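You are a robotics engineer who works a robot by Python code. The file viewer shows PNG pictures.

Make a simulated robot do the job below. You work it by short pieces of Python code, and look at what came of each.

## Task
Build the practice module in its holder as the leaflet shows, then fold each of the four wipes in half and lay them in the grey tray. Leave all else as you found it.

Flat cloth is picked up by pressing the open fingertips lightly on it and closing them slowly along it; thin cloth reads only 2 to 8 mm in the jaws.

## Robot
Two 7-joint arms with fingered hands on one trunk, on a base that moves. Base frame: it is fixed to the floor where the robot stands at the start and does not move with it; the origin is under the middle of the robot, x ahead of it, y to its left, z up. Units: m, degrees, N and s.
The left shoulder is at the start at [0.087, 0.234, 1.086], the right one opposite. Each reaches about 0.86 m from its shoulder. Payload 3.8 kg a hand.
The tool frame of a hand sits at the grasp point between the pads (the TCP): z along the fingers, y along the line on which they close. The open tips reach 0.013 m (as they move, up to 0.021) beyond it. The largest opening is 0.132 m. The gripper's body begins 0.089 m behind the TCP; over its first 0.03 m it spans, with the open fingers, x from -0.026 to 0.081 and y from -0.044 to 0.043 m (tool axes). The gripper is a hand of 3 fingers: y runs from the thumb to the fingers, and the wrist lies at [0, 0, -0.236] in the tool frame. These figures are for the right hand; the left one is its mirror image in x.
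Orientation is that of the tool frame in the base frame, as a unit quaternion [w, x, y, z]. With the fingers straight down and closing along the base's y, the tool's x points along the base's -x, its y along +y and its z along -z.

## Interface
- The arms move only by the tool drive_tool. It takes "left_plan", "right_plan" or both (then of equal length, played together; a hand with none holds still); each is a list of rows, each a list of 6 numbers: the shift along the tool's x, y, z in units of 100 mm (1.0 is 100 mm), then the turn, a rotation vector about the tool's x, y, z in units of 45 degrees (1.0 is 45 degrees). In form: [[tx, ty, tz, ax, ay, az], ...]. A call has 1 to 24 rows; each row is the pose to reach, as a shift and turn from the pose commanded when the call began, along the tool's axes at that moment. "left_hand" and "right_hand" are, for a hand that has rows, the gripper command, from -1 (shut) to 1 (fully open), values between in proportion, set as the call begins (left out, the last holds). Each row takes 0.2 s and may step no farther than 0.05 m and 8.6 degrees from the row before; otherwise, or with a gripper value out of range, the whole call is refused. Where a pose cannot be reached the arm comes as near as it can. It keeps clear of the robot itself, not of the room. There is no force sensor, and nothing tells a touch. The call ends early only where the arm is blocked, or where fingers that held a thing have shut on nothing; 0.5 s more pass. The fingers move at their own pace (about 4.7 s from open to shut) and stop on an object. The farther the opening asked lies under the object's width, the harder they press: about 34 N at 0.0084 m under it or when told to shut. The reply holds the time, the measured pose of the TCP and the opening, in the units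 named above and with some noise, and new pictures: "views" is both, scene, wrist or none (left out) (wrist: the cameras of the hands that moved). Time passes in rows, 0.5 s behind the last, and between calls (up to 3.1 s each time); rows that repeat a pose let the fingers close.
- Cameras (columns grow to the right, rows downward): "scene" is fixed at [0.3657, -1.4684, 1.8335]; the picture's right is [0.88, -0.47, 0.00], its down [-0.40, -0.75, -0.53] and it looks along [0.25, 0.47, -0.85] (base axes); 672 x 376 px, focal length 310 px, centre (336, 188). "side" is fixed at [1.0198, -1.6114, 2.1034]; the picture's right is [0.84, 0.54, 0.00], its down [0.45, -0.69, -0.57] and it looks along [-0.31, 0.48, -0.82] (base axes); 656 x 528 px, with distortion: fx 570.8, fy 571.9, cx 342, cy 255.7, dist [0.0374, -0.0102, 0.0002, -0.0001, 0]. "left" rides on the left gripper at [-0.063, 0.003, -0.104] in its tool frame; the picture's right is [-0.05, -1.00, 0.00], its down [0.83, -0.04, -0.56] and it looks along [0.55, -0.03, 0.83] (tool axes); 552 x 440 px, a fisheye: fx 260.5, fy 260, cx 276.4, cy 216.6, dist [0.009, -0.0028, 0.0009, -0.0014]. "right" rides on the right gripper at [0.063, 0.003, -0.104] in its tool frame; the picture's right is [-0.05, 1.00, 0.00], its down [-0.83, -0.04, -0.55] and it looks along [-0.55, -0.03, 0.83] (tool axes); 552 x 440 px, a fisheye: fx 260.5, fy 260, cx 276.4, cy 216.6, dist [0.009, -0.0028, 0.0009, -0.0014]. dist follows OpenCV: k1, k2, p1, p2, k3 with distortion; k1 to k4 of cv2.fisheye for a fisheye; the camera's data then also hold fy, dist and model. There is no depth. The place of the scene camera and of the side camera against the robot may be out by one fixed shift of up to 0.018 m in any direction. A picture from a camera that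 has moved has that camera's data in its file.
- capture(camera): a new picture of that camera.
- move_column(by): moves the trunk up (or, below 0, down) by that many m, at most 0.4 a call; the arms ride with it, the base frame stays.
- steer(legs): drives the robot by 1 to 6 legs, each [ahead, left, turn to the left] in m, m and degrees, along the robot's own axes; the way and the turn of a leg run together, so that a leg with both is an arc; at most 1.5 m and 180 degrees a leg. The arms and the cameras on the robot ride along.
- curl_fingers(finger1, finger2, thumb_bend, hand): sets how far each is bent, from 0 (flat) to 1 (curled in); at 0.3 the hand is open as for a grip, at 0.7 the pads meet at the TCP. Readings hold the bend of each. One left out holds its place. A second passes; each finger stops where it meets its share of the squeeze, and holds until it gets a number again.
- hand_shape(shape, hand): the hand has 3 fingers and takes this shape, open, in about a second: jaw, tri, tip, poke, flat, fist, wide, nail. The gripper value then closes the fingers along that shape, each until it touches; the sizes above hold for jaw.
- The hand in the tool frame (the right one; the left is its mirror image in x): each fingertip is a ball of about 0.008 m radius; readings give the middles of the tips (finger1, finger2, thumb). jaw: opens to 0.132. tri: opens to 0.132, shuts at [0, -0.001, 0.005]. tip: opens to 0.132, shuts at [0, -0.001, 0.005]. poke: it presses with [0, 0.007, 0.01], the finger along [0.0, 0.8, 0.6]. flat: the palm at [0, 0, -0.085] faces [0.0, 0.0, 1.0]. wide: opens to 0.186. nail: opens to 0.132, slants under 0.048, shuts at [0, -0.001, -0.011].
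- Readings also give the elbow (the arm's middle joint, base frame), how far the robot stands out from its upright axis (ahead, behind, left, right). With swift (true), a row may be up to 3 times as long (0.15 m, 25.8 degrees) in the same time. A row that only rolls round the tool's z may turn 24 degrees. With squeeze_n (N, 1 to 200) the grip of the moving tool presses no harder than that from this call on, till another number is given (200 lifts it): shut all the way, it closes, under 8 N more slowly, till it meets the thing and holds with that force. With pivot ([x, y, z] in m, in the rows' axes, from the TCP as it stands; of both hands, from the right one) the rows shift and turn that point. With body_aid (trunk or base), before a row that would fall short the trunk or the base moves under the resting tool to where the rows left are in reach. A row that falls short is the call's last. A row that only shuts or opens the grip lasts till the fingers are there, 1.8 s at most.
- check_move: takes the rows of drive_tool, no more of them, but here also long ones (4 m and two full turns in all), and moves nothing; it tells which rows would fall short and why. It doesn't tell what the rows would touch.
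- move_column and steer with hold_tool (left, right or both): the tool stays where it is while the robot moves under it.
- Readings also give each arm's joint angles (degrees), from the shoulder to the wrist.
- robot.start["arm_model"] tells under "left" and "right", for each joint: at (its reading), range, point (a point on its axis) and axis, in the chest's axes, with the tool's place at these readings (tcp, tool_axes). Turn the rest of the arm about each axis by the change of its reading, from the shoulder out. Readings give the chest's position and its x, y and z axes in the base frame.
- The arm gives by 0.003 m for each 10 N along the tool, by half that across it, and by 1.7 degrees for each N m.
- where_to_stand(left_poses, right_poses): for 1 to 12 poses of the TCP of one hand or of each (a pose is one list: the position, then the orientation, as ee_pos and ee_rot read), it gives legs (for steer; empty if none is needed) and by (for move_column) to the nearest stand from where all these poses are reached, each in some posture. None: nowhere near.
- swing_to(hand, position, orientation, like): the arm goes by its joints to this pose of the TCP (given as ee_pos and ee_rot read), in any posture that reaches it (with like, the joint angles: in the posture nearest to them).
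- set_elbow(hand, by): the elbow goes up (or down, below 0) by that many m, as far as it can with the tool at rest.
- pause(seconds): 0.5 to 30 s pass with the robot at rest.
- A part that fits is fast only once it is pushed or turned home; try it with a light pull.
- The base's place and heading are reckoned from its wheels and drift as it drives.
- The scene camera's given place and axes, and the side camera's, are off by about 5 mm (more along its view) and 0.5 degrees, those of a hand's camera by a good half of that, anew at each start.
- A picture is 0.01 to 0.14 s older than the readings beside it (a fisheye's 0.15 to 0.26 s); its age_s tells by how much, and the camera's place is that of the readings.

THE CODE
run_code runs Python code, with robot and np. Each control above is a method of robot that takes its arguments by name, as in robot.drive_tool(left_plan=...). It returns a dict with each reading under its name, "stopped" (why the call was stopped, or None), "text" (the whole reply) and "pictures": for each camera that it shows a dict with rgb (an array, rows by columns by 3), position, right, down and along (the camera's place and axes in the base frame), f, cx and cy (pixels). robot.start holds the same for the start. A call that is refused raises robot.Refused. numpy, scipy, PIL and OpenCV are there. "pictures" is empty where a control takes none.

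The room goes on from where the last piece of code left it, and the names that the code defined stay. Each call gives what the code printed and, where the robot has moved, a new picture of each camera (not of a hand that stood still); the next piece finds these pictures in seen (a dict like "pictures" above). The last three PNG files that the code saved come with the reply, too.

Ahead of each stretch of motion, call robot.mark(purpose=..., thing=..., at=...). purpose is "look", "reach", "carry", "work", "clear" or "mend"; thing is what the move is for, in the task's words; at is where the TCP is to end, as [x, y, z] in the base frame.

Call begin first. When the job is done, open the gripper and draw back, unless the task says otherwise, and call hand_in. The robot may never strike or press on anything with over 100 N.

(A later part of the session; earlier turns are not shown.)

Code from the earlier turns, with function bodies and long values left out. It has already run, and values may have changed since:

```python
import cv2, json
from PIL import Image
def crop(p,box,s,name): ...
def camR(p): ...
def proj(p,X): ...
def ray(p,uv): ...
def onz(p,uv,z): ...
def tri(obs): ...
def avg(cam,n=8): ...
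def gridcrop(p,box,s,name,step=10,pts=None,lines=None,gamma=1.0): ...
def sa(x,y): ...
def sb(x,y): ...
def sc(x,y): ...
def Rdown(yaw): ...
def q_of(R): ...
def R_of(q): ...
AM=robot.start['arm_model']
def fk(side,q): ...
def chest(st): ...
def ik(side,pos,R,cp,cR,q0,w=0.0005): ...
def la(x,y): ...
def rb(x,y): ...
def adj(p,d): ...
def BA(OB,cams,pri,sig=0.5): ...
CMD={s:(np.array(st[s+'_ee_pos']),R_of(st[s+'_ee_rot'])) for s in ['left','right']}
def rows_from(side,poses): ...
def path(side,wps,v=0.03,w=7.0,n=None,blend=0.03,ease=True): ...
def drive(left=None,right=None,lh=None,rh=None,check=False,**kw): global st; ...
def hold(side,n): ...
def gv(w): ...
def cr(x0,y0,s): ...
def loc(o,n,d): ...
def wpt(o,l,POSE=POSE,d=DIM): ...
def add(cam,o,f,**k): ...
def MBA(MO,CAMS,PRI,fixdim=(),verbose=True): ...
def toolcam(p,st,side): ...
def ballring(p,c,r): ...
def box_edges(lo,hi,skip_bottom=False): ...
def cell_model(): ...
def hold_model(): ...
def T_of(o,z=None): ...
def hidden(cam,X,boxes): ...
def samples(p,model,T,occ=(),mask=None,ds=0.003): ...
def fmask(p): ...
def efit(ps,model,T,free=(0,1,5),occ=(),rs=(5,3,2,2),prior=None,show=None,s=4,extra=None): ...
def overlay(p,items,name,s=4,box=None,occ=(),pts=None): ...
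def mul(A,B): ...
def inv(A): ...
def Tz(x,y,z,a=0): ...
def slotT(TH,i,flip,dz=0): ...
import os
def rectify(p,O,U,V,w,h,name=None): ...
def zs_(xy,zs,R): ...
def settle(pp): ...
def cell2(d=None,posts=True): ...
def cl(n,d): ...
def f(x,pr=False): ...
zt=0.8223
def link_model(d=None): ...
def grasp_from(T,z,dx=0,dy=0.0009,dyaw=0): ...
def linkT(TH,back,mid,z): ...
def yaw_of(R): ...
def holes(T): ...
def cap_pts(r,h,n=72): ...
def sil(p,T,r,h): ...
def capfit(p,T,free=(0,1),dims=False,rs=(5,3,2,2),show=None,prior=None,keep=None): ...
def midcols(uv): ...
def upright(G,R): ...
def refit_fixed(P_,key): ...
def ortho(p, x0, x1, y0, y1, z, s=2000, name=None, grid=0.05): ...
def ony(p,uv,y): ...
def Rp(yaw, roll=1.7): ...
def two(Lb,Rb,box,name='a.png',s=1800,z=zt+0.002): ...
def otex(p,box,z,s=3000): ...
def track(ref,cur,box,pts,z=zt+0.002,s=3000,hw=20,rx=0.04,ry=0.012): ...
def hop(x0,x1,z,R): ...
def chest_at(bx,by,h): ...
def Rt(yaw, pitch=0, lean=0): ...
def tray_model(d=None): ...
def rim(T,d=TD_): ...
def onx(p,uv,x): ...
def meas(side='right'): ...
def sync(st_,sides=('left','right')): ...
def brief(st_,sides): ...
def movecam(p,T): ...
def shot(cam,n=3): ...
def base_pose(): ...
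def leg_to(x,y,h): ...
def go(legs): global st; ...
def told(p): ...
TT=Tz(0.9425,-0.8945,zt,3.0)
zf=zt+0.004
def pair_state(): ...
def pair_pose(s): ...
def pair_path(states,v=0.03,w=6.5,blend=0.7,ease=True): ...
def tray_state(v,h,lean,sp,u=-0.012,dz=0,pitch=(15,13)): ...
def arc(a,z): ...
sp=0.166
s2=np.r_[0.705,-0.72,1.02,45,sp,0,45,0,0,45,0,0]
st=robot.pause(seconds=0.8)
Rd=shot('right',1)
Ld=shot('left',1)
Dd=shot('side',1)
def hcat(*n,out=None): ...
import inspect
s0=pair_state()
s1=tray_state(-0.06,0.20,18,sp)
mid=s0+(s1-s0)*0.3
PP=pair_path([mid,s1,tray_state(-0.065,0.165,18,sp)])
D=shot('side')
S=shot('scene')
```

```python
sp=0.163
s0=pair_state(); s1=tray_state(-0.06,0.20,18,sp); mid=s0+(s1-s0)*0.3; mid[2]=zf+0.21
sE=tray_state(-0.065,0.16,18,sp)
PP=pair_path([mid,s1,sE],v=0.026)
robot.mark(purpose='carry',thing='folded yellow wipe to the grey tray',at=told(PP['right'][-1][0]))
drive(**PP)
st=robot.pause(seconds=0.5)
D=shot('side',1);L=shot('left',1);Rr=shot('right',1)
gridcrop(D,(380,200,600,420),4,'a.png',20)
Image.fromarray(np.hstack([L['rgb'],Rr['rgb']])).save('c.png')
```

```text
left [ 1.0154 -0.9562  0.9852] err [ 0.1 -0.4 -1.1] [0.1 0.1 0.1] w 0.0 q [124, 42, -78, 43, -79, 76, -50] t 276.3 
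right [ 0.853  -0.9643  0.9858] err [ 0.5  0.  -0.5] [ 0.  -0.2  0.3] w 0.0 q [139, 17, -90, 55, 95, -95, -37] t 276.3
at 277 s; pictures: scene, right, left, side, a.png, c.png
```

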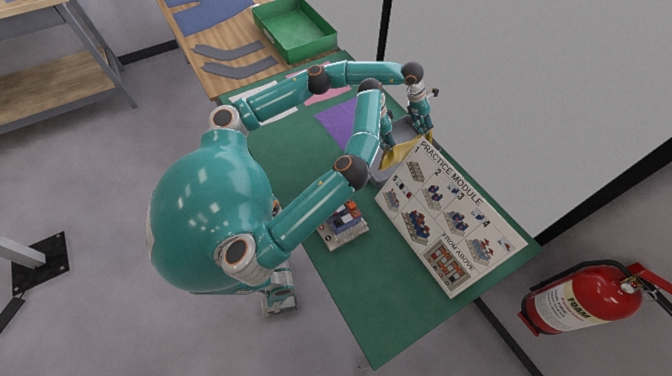

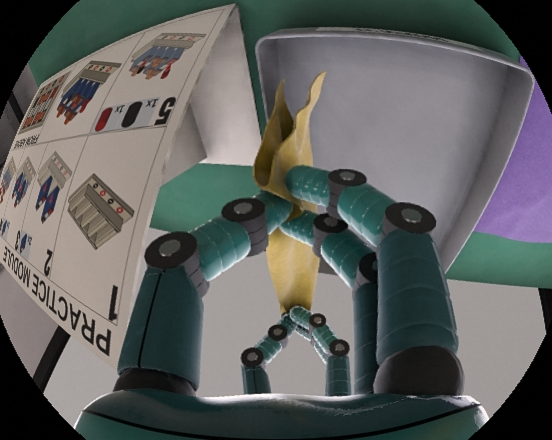

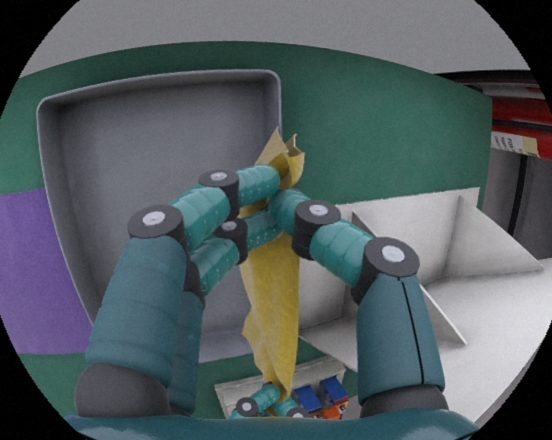

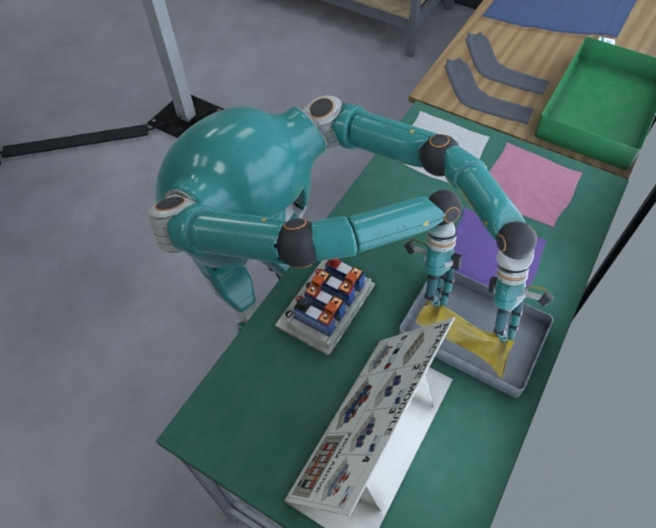

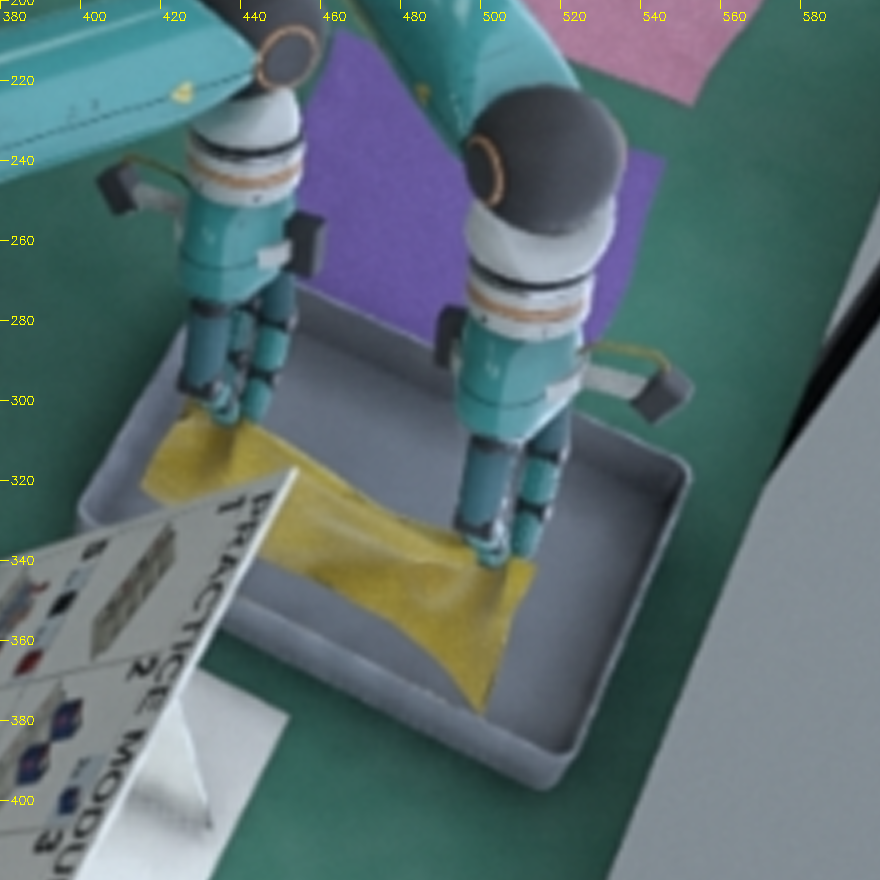

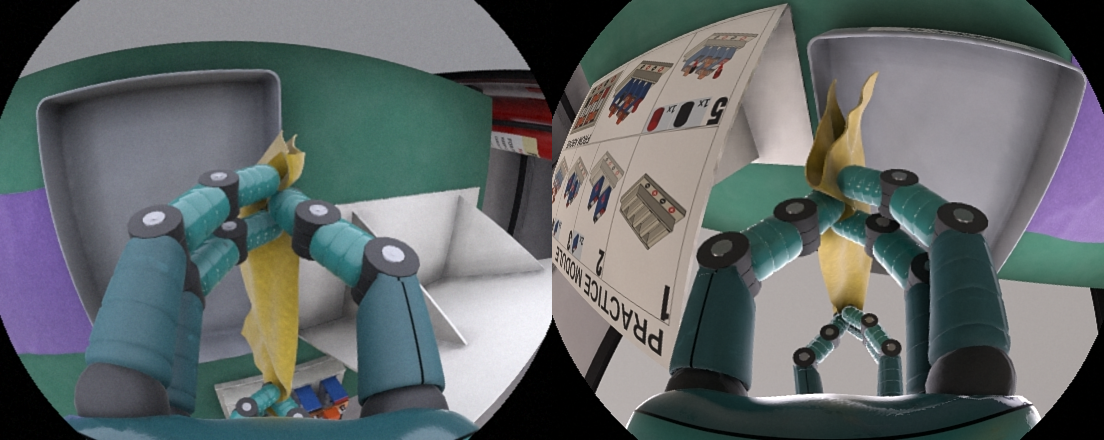

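```python
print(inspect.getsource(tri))
gridcrop(L,(230,100,330,220),7,'a.png',10)
gridcrop(Rr,(230,50,350,220),6,'b.png',10)
def intray(p): return TT[1].inv().apply(np.array(p)-TT[0])
for a in [(278,128),(297,135)]:
    r=tri([(L,a),(D,(501,378))]); print(r)
for a in [(281,79),(325,72)]:
    r=tri([(Rr,a),(D,(416,321))]); print(r)
gridcrop(L,(0,0,552,440),2,'c.png',0,lines=[rim(TT)])
```

```text
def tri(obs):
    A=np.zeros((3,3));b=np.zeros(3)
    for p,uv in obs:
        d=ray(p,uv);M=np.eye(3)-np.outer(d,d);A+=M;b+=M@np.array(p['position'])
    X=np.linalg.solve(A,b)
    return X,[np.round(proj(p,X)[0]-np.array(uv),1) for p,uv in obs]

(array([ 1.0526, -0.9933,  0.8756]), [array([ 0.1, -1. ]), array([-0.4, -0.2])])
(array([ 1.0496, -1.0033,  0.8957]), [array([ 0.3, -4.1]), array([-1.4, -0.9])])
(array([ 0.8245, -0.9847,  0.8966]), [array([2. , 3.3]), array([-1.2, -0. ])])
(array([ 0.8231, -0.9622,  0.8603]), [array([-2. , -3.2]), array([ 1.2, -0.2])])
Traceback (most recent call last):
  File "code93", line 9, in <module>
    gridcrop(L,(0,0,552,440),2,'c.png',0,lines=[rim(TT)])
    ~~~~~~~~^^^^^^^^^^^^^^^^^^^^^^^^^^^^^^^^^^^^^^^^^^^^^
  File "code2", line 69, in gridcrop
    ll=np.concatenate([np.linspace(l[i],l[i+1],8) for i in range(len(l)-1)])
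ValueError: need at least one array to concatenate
at 277 s; pictures: a.png, b.png
```

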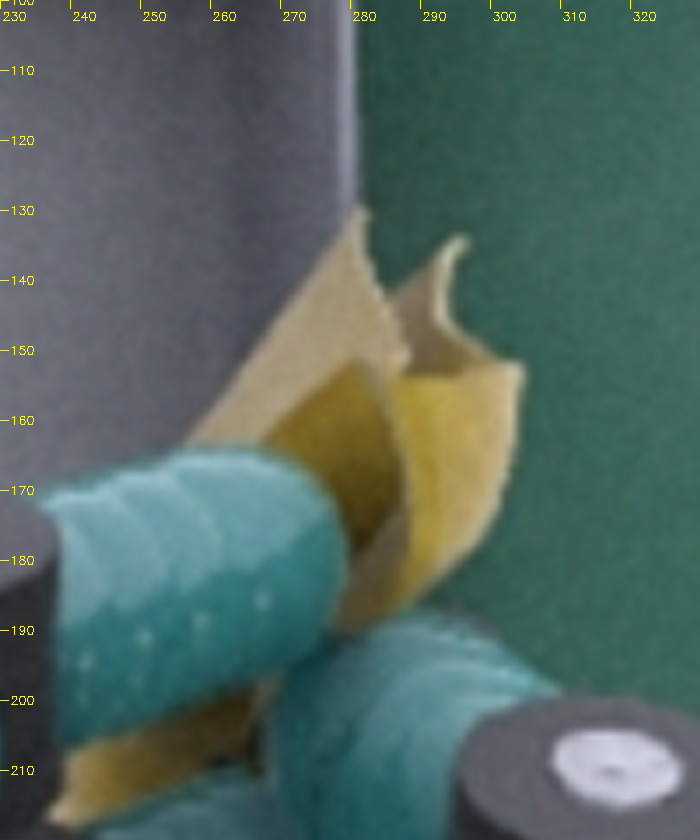

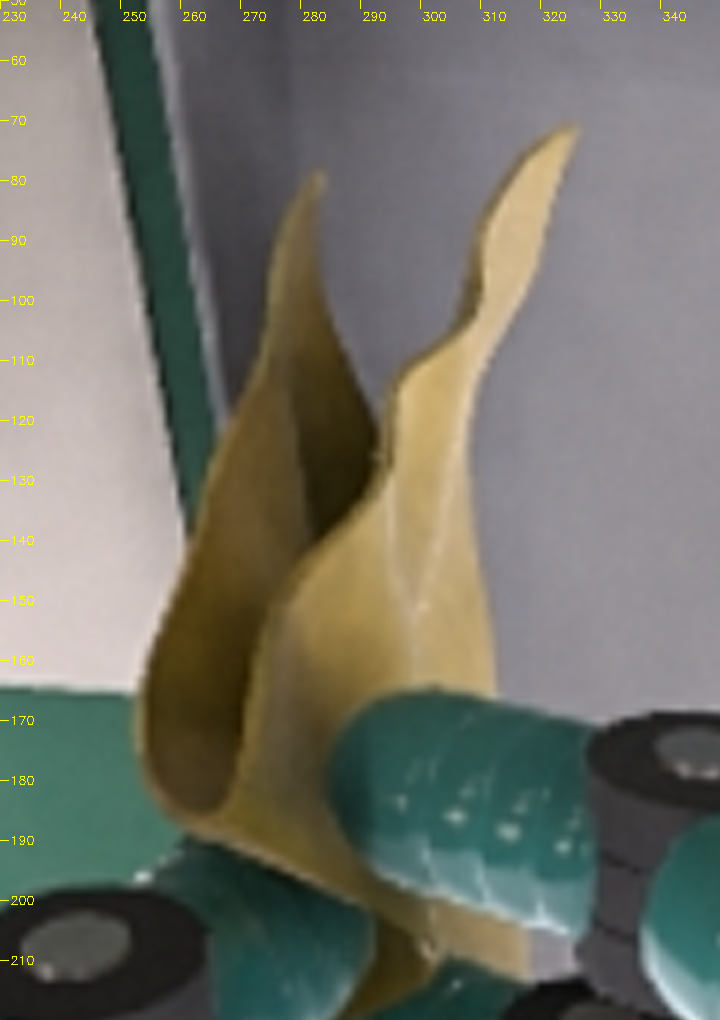

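```python
def ts(v,h,lean,da=0,u=-0.012,pitch=(15,13),s_=None):
    s=tray_state(v,h,lean,sp if s_ is None else s_,u=u,pitch=pitch);s[3]+=da;s[6]+=da;s[9]+=da;return s
states=[ts(-0.054,0.154,18,7),ts(-0.048,0.132,18,6),ts(-0.015,0.108,17,3),ts(0.025,0.080,14,1),ts(0.060,0.050,6,0)]
PP=pair_path(states,v=0.016)
print(len(PP['left']));drive(**PP,check=True)
robot.mark(purpose='carry',thing='folded yellow wipe, laid down in the grey tray',at=told(PP['right'][-1][0]))
drive(**PP)
st=robot.pause(seconds=0.5)
D=shot('side',1);L=shot('left',1);Rr=shot('right',1)
gridcrop(D,(380,200,600,420),4,'a.png',20)
```

```text
14
every row is in reach
left fingertips at the last pose, as now bent (base frame): [[1.025, -0.823, 0.873], [1.001, -0.827, 0.868], [1.013, -0.835, 0.873]]
right fingertips at the last pose, as now bent (base frame): [[0.838, -0.827, 0.869], [0.862, -0.83, 0.873], [0.85, -0.839, 0.874]]
left [ 1.0089 -0.8311  0.8762] err [ 0.1 -0.2 -0.1] [ 0.1 -0.  -0. ] w 0.0 q [115, 56, -86, 62, -86, 71, -45] t 283.7 
right [ 0.8465 -0.8392  0.8755] err [ 0.5  0.3 -0.8] [ 0.  -0.1 -0. ] w 0.0 q [130, -1, -86, 40, 91, -83, -36] t 283.7
at 285 s; pictures: scene, right, left, side, a.png
```

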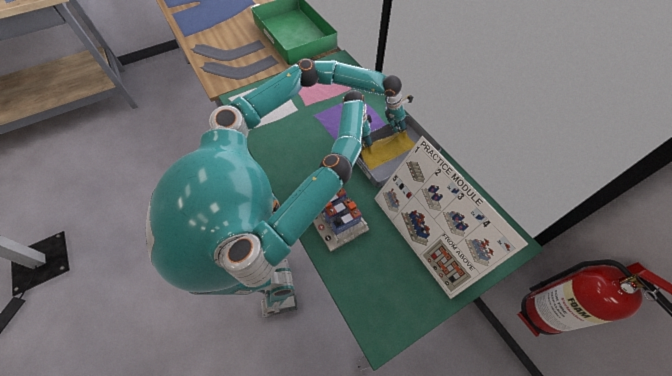

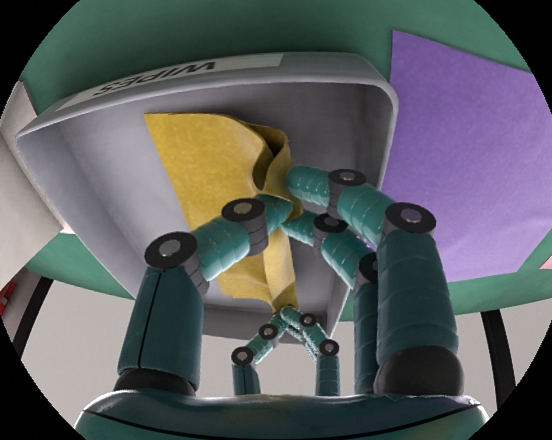

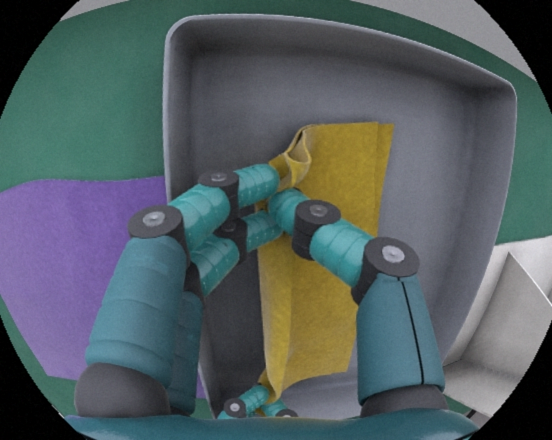

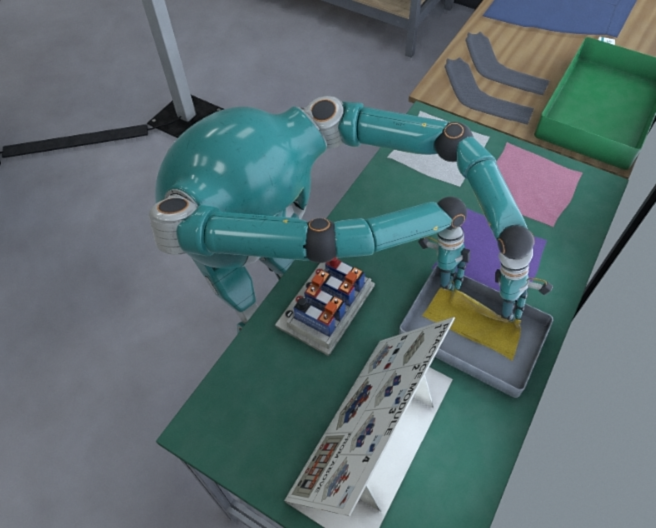

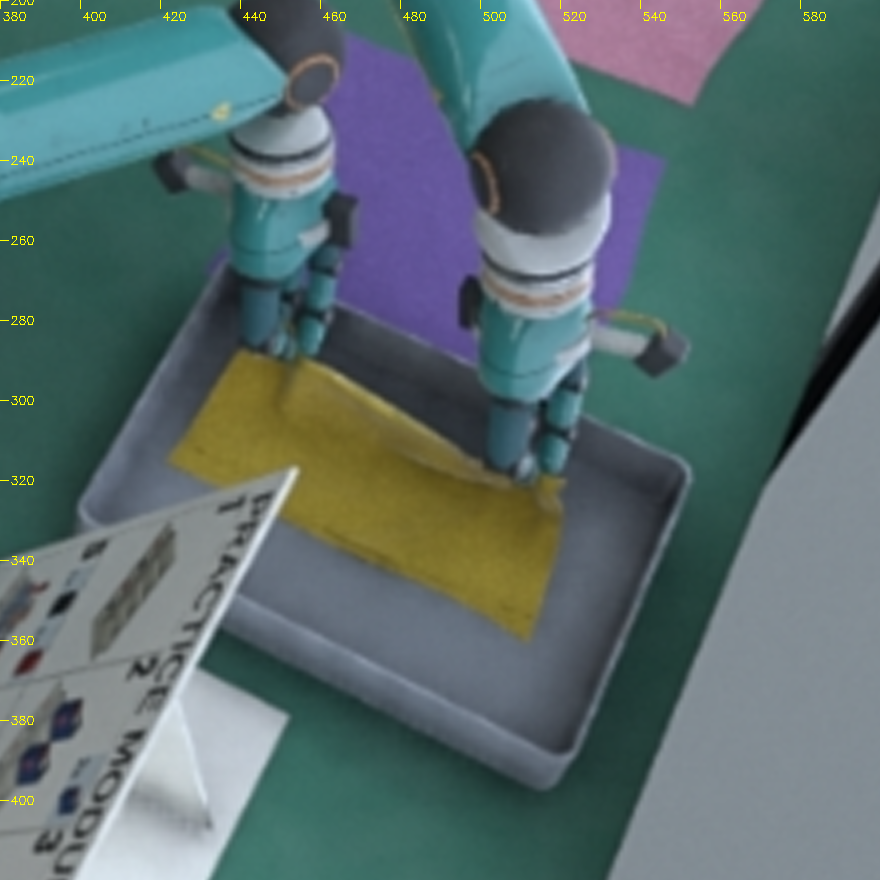

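```python
for p,uv in [(Rr,(144,114)),(L,(394,124)),(L,(379,123)),(D,(422,315.5)),(D,(512,360))]:
    print(np.round(intray(onz(p,uv,zf+0.002)),4))
for p,uv in [(L,(180,18)),(L,(166,100)),(L,(164,170)),(Rr,(396,100)),(Rr,(388,160))]:
    print('rim',np.round(intray(onz(p,uv,0.871)),4))
gridcrop(L,(140,80,420,300),3.5,'a.png',20)
gridcrop(Rr,(130,80,410,300),3.5,'b.png',20)
```

```text
[-0.1263 -0.0256  0.006 ]
[ 0.1135 -0.0277  0.006 ]
[ 0.1128 -0.0155  0.006 ]
[-0.1236 -0.0246  0.006 ]
[ 0.1139 -0.0246  0.006 ]
rim [0.1596 0.1059 0.0487]
rim [0.1183 0.1107 0.0487]
rim [0.0851 0.1126 0.0487]
rim [-0.1442  0.107   0.0487]
rim [-0.1166  0.1085  0.0487]
at 285 s; pictures: a.png, b.png
```

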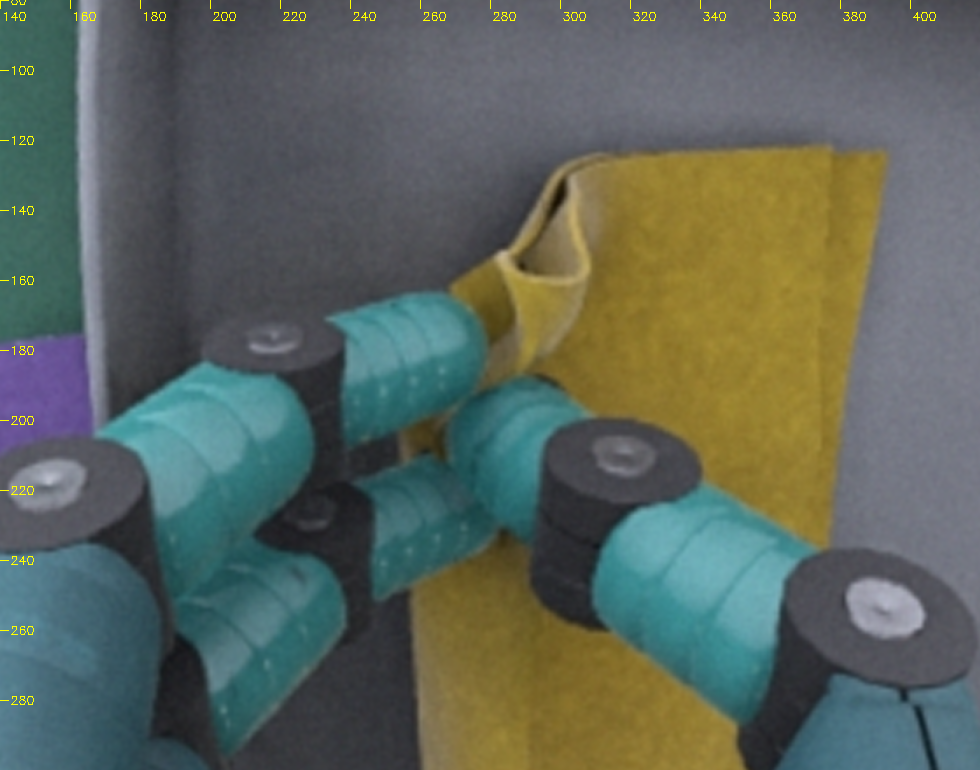

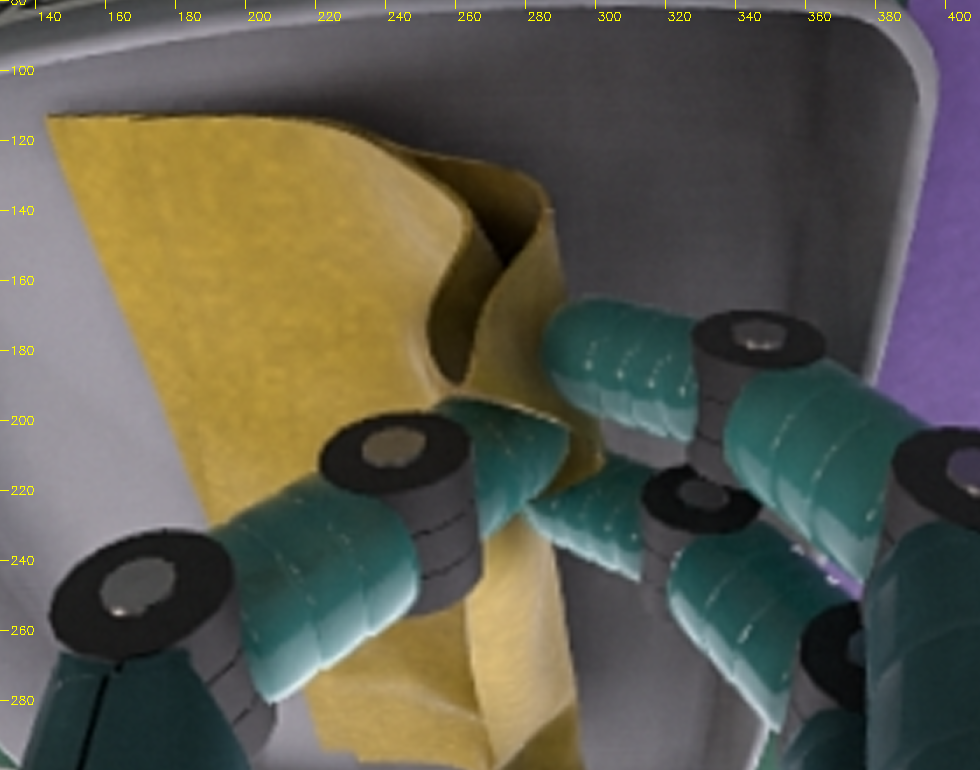

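```python
PP=pair_path([ts(0.072,0.040,-12)],v=0.012)
print(len(PP['left']))
drive(**PP)
robot.mark(purpose='clear',thing='yellow wipe in the tray',at=told(PP['right'][-1][0]+[0,0,0.12]))
drive(left=hold('left',3),right=hold('right',3),lh=gv(0.022),rh=gv(0.022))
PP=pair_path([ts(0.076,0.075,-10),ts(0.10,0.16,0)],v=0.025)
drive(**PP)
st=robot.pause(seconds=0.5)
D=shot('side',1);L=shot('left',1);Rr=shot('right',1)
gridcrop(D,(380,200,600,420),4,'a.png',20)
```

```text
5
left [ 1.008  -0.819   0.8658] err [-0.1 -0.  -0.5] [-0.1  0.2 -0. ] w 0.0 q [118, 46, -93, 53, -93, 81, -40] t 289.1 
right [ 0.8455 -0.8277  0.866 ] err [ 0.1 -0.2 -0.3] [0.4 0.1 0.1] w 0.0 q [124, 12, -82, 58, 94, -69, -34] t 289.1 
left [ 1.008  -0.8194  0.8662] err [-0.1 -0.4 -0.1] [-0.   0.2 -0. ] w 0.0225 q [119, 46, -93, 53, -93, 81, -40] t 290.8 
right [ 0.8454 -0.8282  0.8662] err [ 0.  -0.7 -0.1] [0.2 0.1 0.2] w 0.0214 q [124, 12, -82, 58, 94, -69, -34] t 290.8 
left [ 1.0065 -0.7908  0.9859] err [-0.2  0.2 -0.4] [0.3 0.1 0. ] w 0.0216 q [125, 58, -86, 57, -86, 85, -49] t 292.8 
right [ 0.8438 -0.8001  0.9857] err [-0.1 -0.6 -0.6] [ 0.1 -0.1 -0.1] w 0.021 q [141, -9, -79, 16, 98, -89, -49] t 292.8
at 293 s; pictures: scene, right, left, side, a.png
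```

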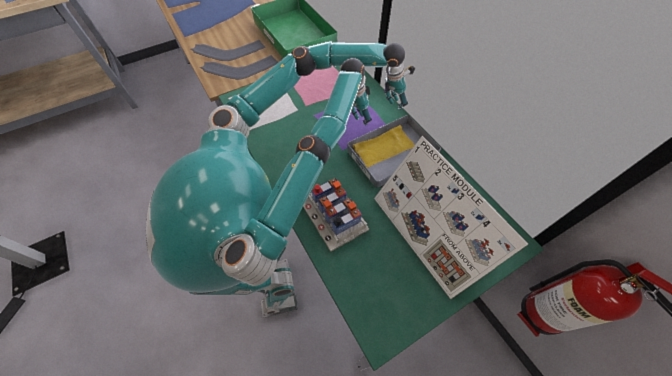

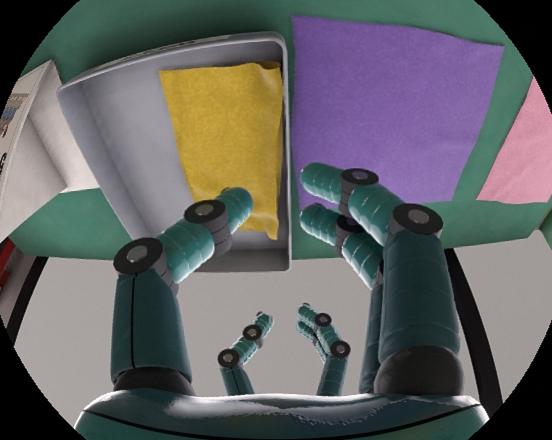

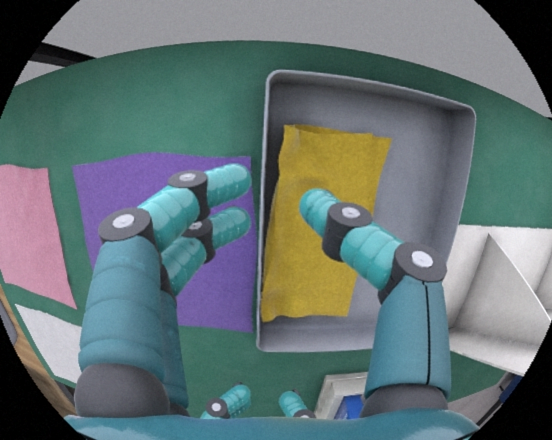

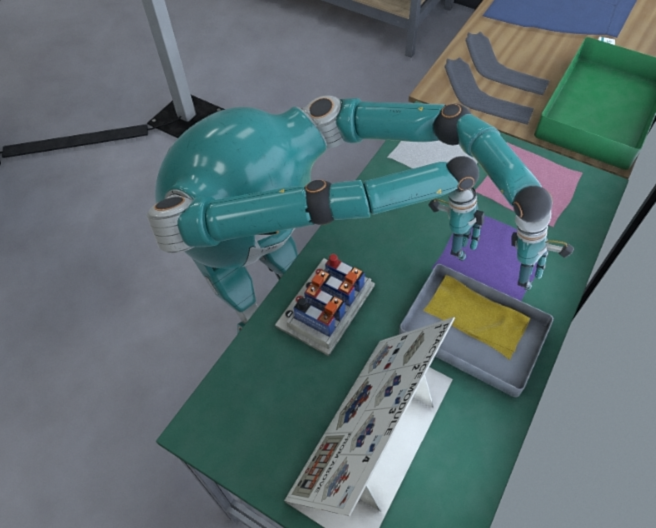

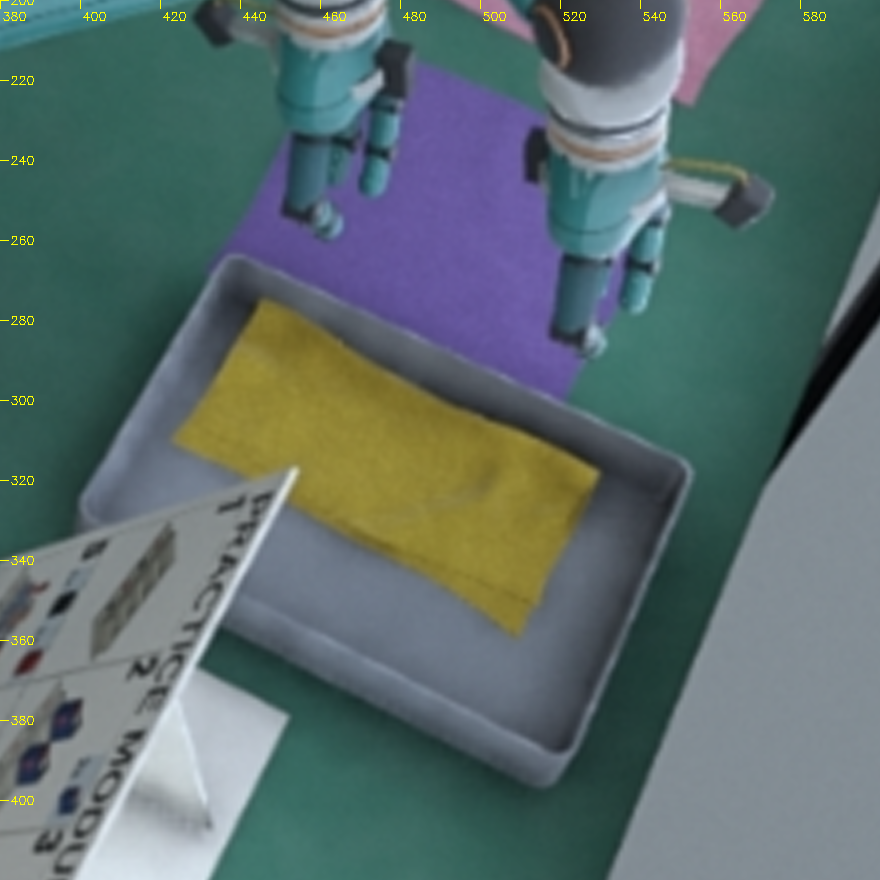

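```python
L=shot('left',3);Rr=shot('right',3);D=shot('side',3)
two(L,Rr,(0.78,1.10,-1.0,-0.76),'a.png',s=2400,z=zf+0.004)
gridcrop(L,(250,100,420,220),6,'b.png',10)
gridcrop(Rr,(140,40,310,160),6,'c.png',10)
```

```text
at 293 s; pictures: a.png, b.png, c.png
```

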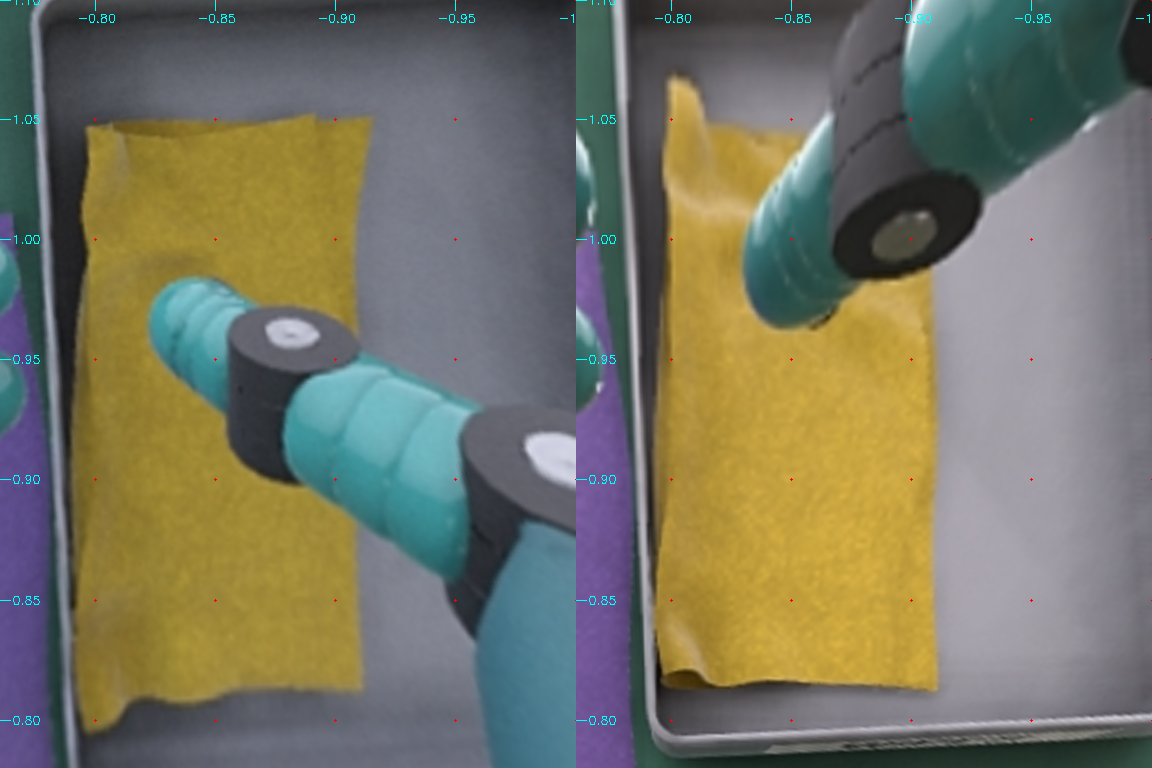

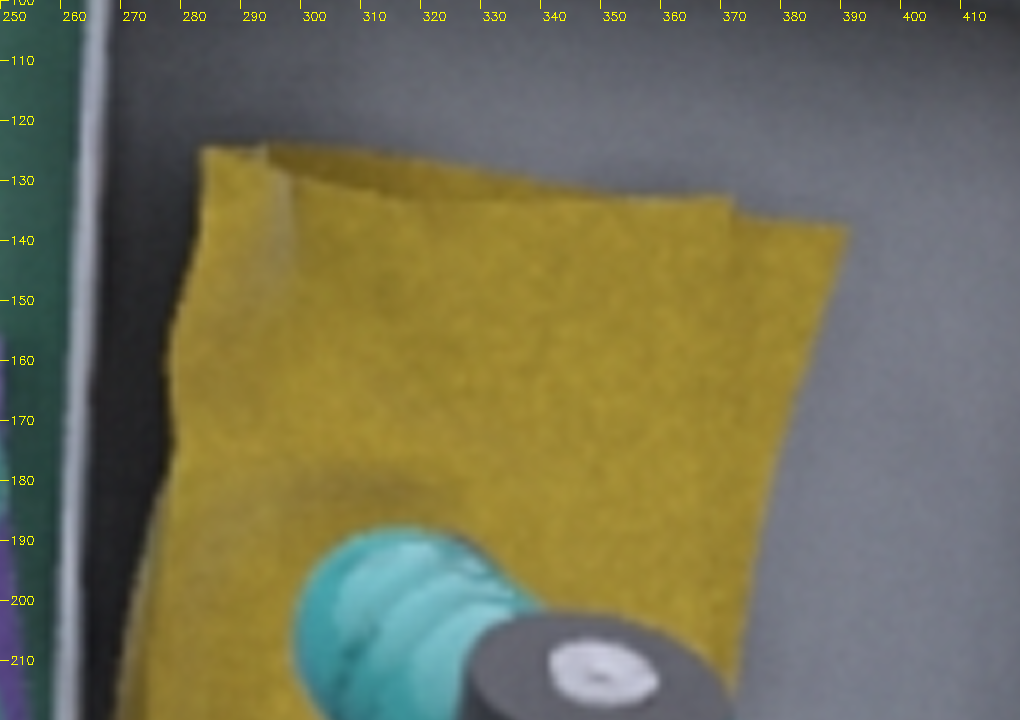

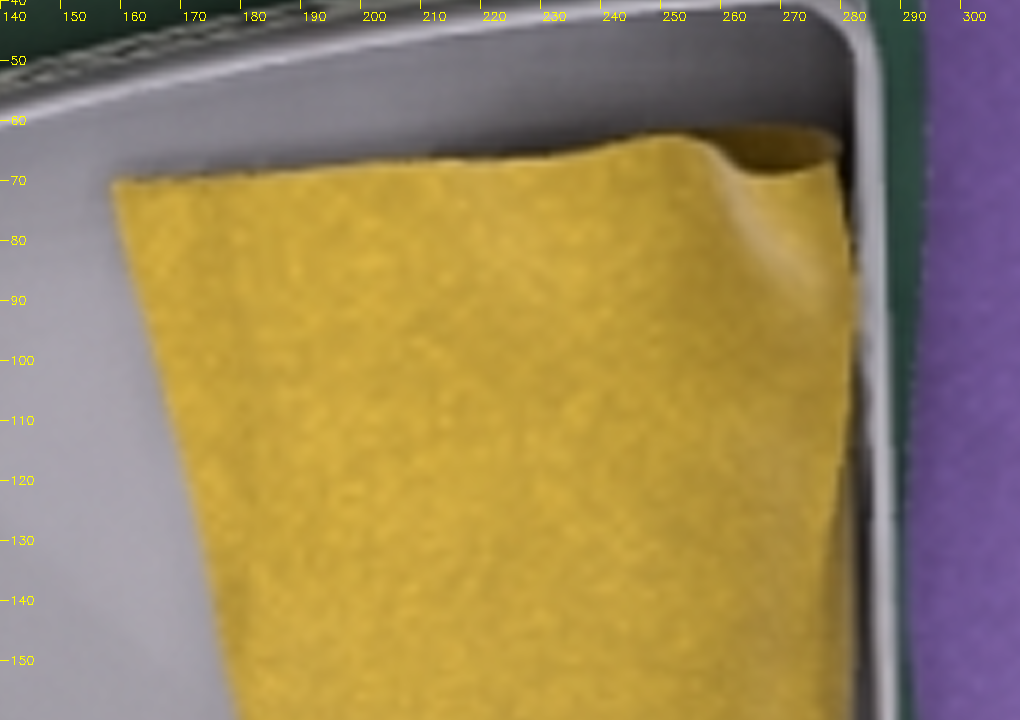

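```python
two(L,Rr,(0.72,1.04,-0.82,-0.49),'a.png',s=1800)
print(base_pose()[0],base_pose()[1].as_euler('ZYX',degrees=True))
print([k for k in st.keys()])
```

```text
[ 0.2615 -0.9256  0.    ] [-11.2   0.    0. ]
['stopped', 'text', 'clock', 'left_ee_pos', 'left_ee_rot', 'left_gripper_width', 'left_shape', 'left_bend', 'left_fingertips', 'left_joint angles', 'left_elbow', 'right_ee_pos', 'right_ee_rot', 'right_gripper_width', 'right_shape', 'right_bend', 'right_fingertips', 'right_joint angles', 'right_elbow', 'trunk travel left (down, up)', 'robot x, y, heading', 'stands out', 'chest position', 'chest axes', 'pictures']
at 293 s; pictures: a.png
```

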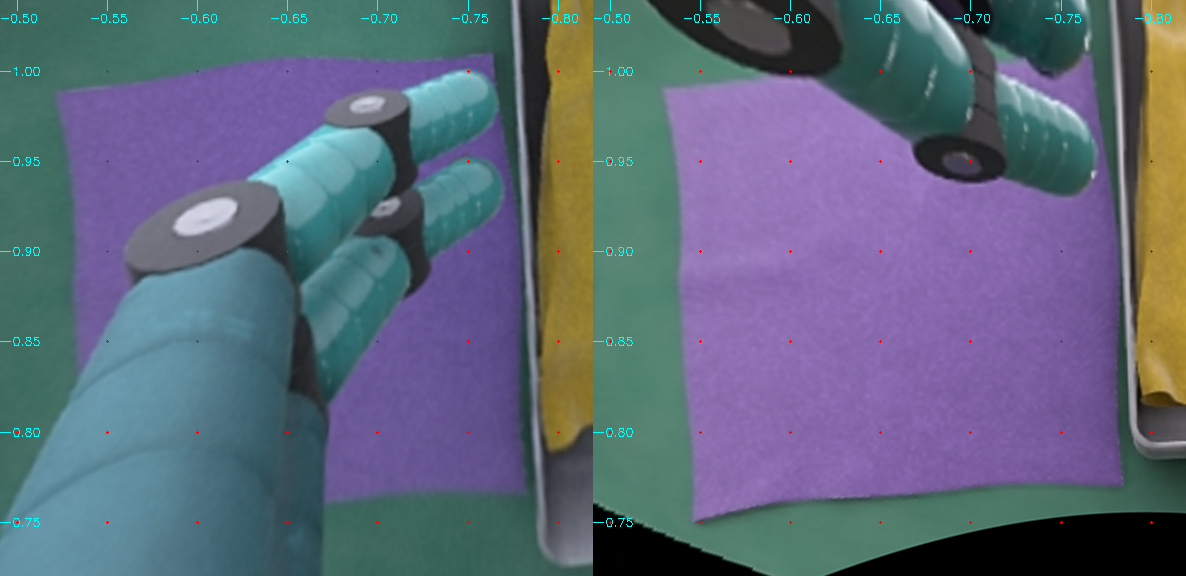

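```python
print(st['chest position'],robot.start['chest position'],st['stands out'],st['chest axes'])
def test_stand(b,poses):
    cp,cR=chest_at(*b);out=[]
    for side,pos,R in poses:
        q,e,a=ik(side,pos,R,cp,cR,np.array(st[side+'_joint angles'],float))
        out.append('%s e%.1f a%.1f q%s'%(side[0],e*1000,a,np.round(q).astype(int).tolist()))
    print(b,' | '.join(out))
Pp=[('left',[0.979,-0.647,0.835],Rp(4.5,0.8)),('right',[0.793,-0.663,0.835],Rp(4.5,0.8))]
for b in [(0.26,-0.72,-11.2),(0.26,-0.70,-11.2),(0.26,-0.74,-11.2),(0.265,-0.70,-16),(0.265,-0.72,-16),(0.265,-0.68,-20)]:
    test_stand(b,Pp)
print(AM['left']['range'],AM['right']['range'])
```

```text
[0.3049, -0.9287, 1.0768] [0.0409, -0.0001, 1.0764] [0.76, 0.28, 0.44, 0.32] [[0.8777, -0.1739, -0.4465], [0.1944, 0.9809, 0.0], [0.438, -0.0868, 0.8948]]
(0.26, -0.72, -11.2) l e0.0 a0.0 q[115, 40, -91, 38, -76, 84, -52] | r e0.0 a0.0 q[124, 10, -85, 55, 100, -82, -35]
(0.26, -0.7, -11.2) l e0.0 a0.0 q[116, 37, -91, 34, -76, 85, -53] | r e0.0 a0.0 q[123, 14, -86, 60, 100, -82, -34]
(0.26, -0.74, -11.2) l e0.0 a0.0 q[115, 44, -91, 42, -76, 83, -53] | r e0.0 a0.0 q[124, 6, -85, 50, 100, -83, -36]
(0.265, -0.7, -16) l e0.0 a0.0 q[115, 50, -91, 51, -76, 82, -45] | r e0.0 a0.0 q[124, 6, -85, 53, 100, -83, -39]
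(0.265, -0.72, -16) l e0.0 a0.0 q[114, 53, -91, 53, -76, 82, -45] | r e0.0 a0.0 q[125, 2, -84, 47, 100, -83, -40]
(0.265, -0.68, -20) l e0.0 a0.0 q[114, 55, -91, 56, -76, 81, -41] | r e0.0 a0.0 q[125, 3, -85, 49, 100, -83, -43]
[[-66.0, 170.0], [-23.0, 147.0], [-147.0, 147.0], [2.0, 144.0], [-164.0, 164.0], [-115.0, 115.0], [-172.0, 172.0]] [[-66.0, 170.0], [-23.0, 147.0], [-147.0, 147.0], [2.0, 144.0], [-164.0, 164.0], [-115.0, 115.0], [-172.0, 172.0]]
at 293 s; pictures: none, as the robot has not moved
```

```python
robot.mark(purpose='reach',thing='purple wipe',at=told([0.793,-0.660,0.835]))
go([leg_to(0.26,-0.73,-11.2)])
Rh=Rp(4.5,0.8)
PL_=path('left',[([0.979,-0.644,0.905],Rh)],v=0.025);PR_=path('right',[([0.793,-0.660,0.905],Rh)],v=0.025)
n=max(len(PL_),len(PR_));PL_=path('left',[([0.979,-0.644,0.905],Rh)],n=n);PR_=path('right',[([0.793,-0.660,0.905],Rh)],n=n)
drive(left=PL_,right=PR_,lh=gv(0.042),rh=gv(0.042))
st=robot.pause(seconds=0.5)
L=shot('left',2);Rr=shot('right',2)
T1=efit([L,Rr],tray_model(),TT)
two(L,Rr,(0.72,1.04,-0.82,-0.49),'a.png',s=1800)
```

```text
base [ 0.2598 -0.7193  0.    ] -11.100000000000001 stopped None
left [ 1.0056 -0.5882  0.9857] err [ 0.9 -4.8 -0.6] [0.3 0.1 0.1] w 0.0216 q [125, 58, -86, 57, -86, 85, -49] t 296.0 
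right [ 0.8428 -0.5977  0.9855] err [ 0.8 -5.5 -0.8] [ 0.  -0.2 -0.2] w 0.021 q [141, -9, -79, 16, 98, -89, -49] t 296.0 
left [ 0.9798 -0.6487  0.9041] err [ 0.8 -4.7 -0.9] [ 0.3  0.1 -0. ] w 0.0414 q [120, 40, -85, 36, -79, 92, -53] t 297.9 
right [ 0.7936 -0.665   0.9032] err [ 0.6 -5.  -1.8] [ 0.1 -0.1 -0.4] w 0.0407 q [128, 12, -80, 55, 101, -89, -35] t 297.9 
fit [ 0.9445 -0.8956  0.8223] ypr [2.61 0.   0.  ] d mm [ 2.  -1.1  0. ] n 226 med px 0.52
at 298 s; pictures: scene, right, left, side, a.png
```

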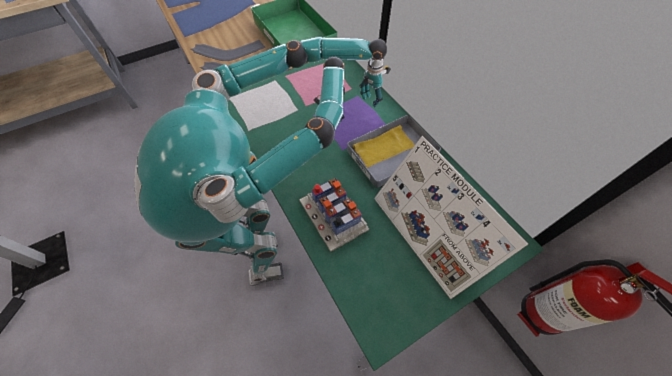

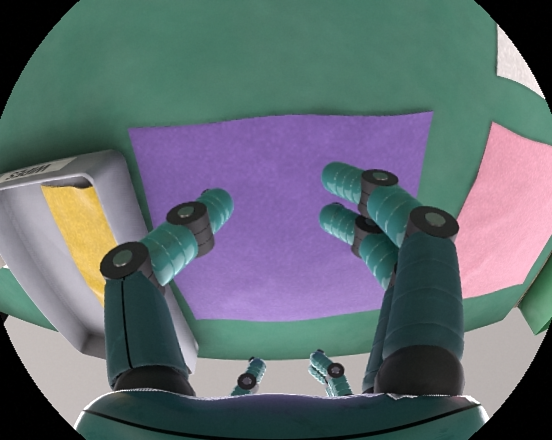

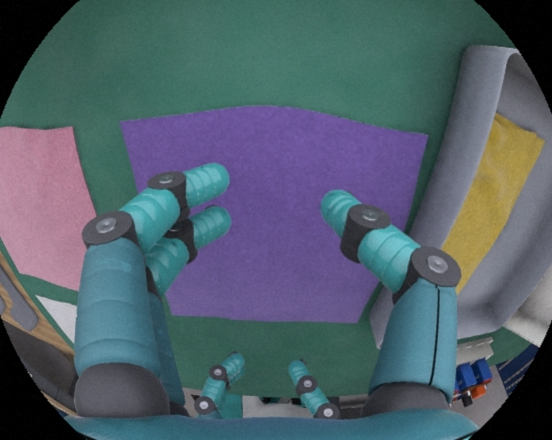

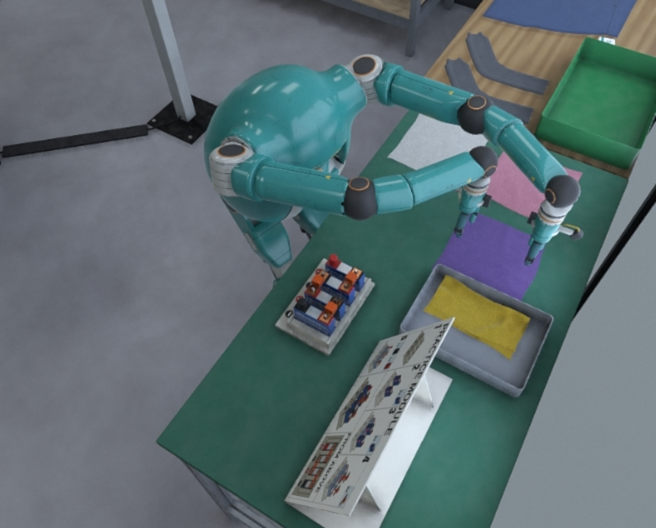

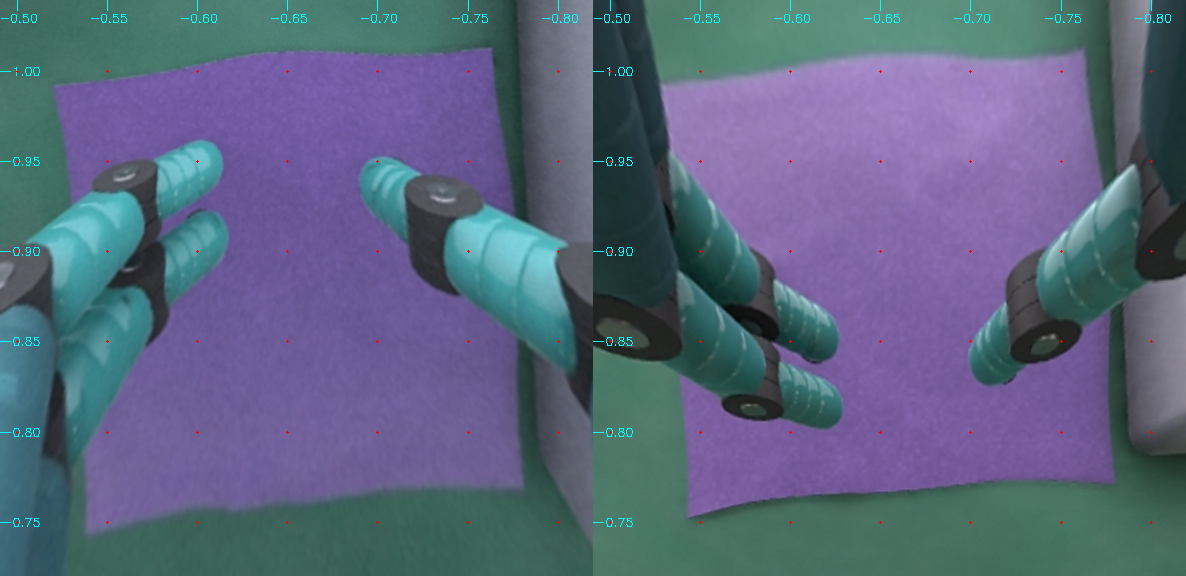

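```python
def resync_xy():
    d=np.mean([meas(s)[0]-CMD[s][0] for s in CMD],0);d[2]=0
    for s in CMD: CMD[s]=(CMD[s][0]+d,CMD[s][1])
    print('xy resync',(d*1000).round(1))
resync_xy()
def down2(pl,pr,R,zl=0.8353,zr=0.8353):
    a=path('left',[(np.r_[pl,0.86],R),(np.r_[pl,0.843],R)],v=0.02);b=path('right',[(np.r_[pr,0.86],R),(np.r_[pr,0.843],R)],n=len(a))
    a+=zs_(pl,[0.839,zl+0.001,zl],R);b+=zs_(pr,[0.839,zr+0.001,zr],R)
    return drive(left=a,right=b)
pl=np.array([0.982,-0.6415]);pr=np.array([0.795,-0.6565])
_=down2(pl,pr,Rh,0.8355,0.836)
```

```text
xy resync [ 0.9 -4.8  0. ]
left [ 0.9822 -0.641   0.8367] err [0.2 0.5 1.2] [ 0.3 -0.  -0. ] w 0.042 q [113, 40, -85, 37, -81, 86, -53] t 300.4 
right [ 0.7949 -0.6567  0.8372] err [-0.1 -0.2  1.2] [ 0.2 -0.1 -0.4] w 0.0414 q [122, 8, -81, 53, 96, -84, -35] t 300.4
at 300 s; pictures: scene, right, left, side
```

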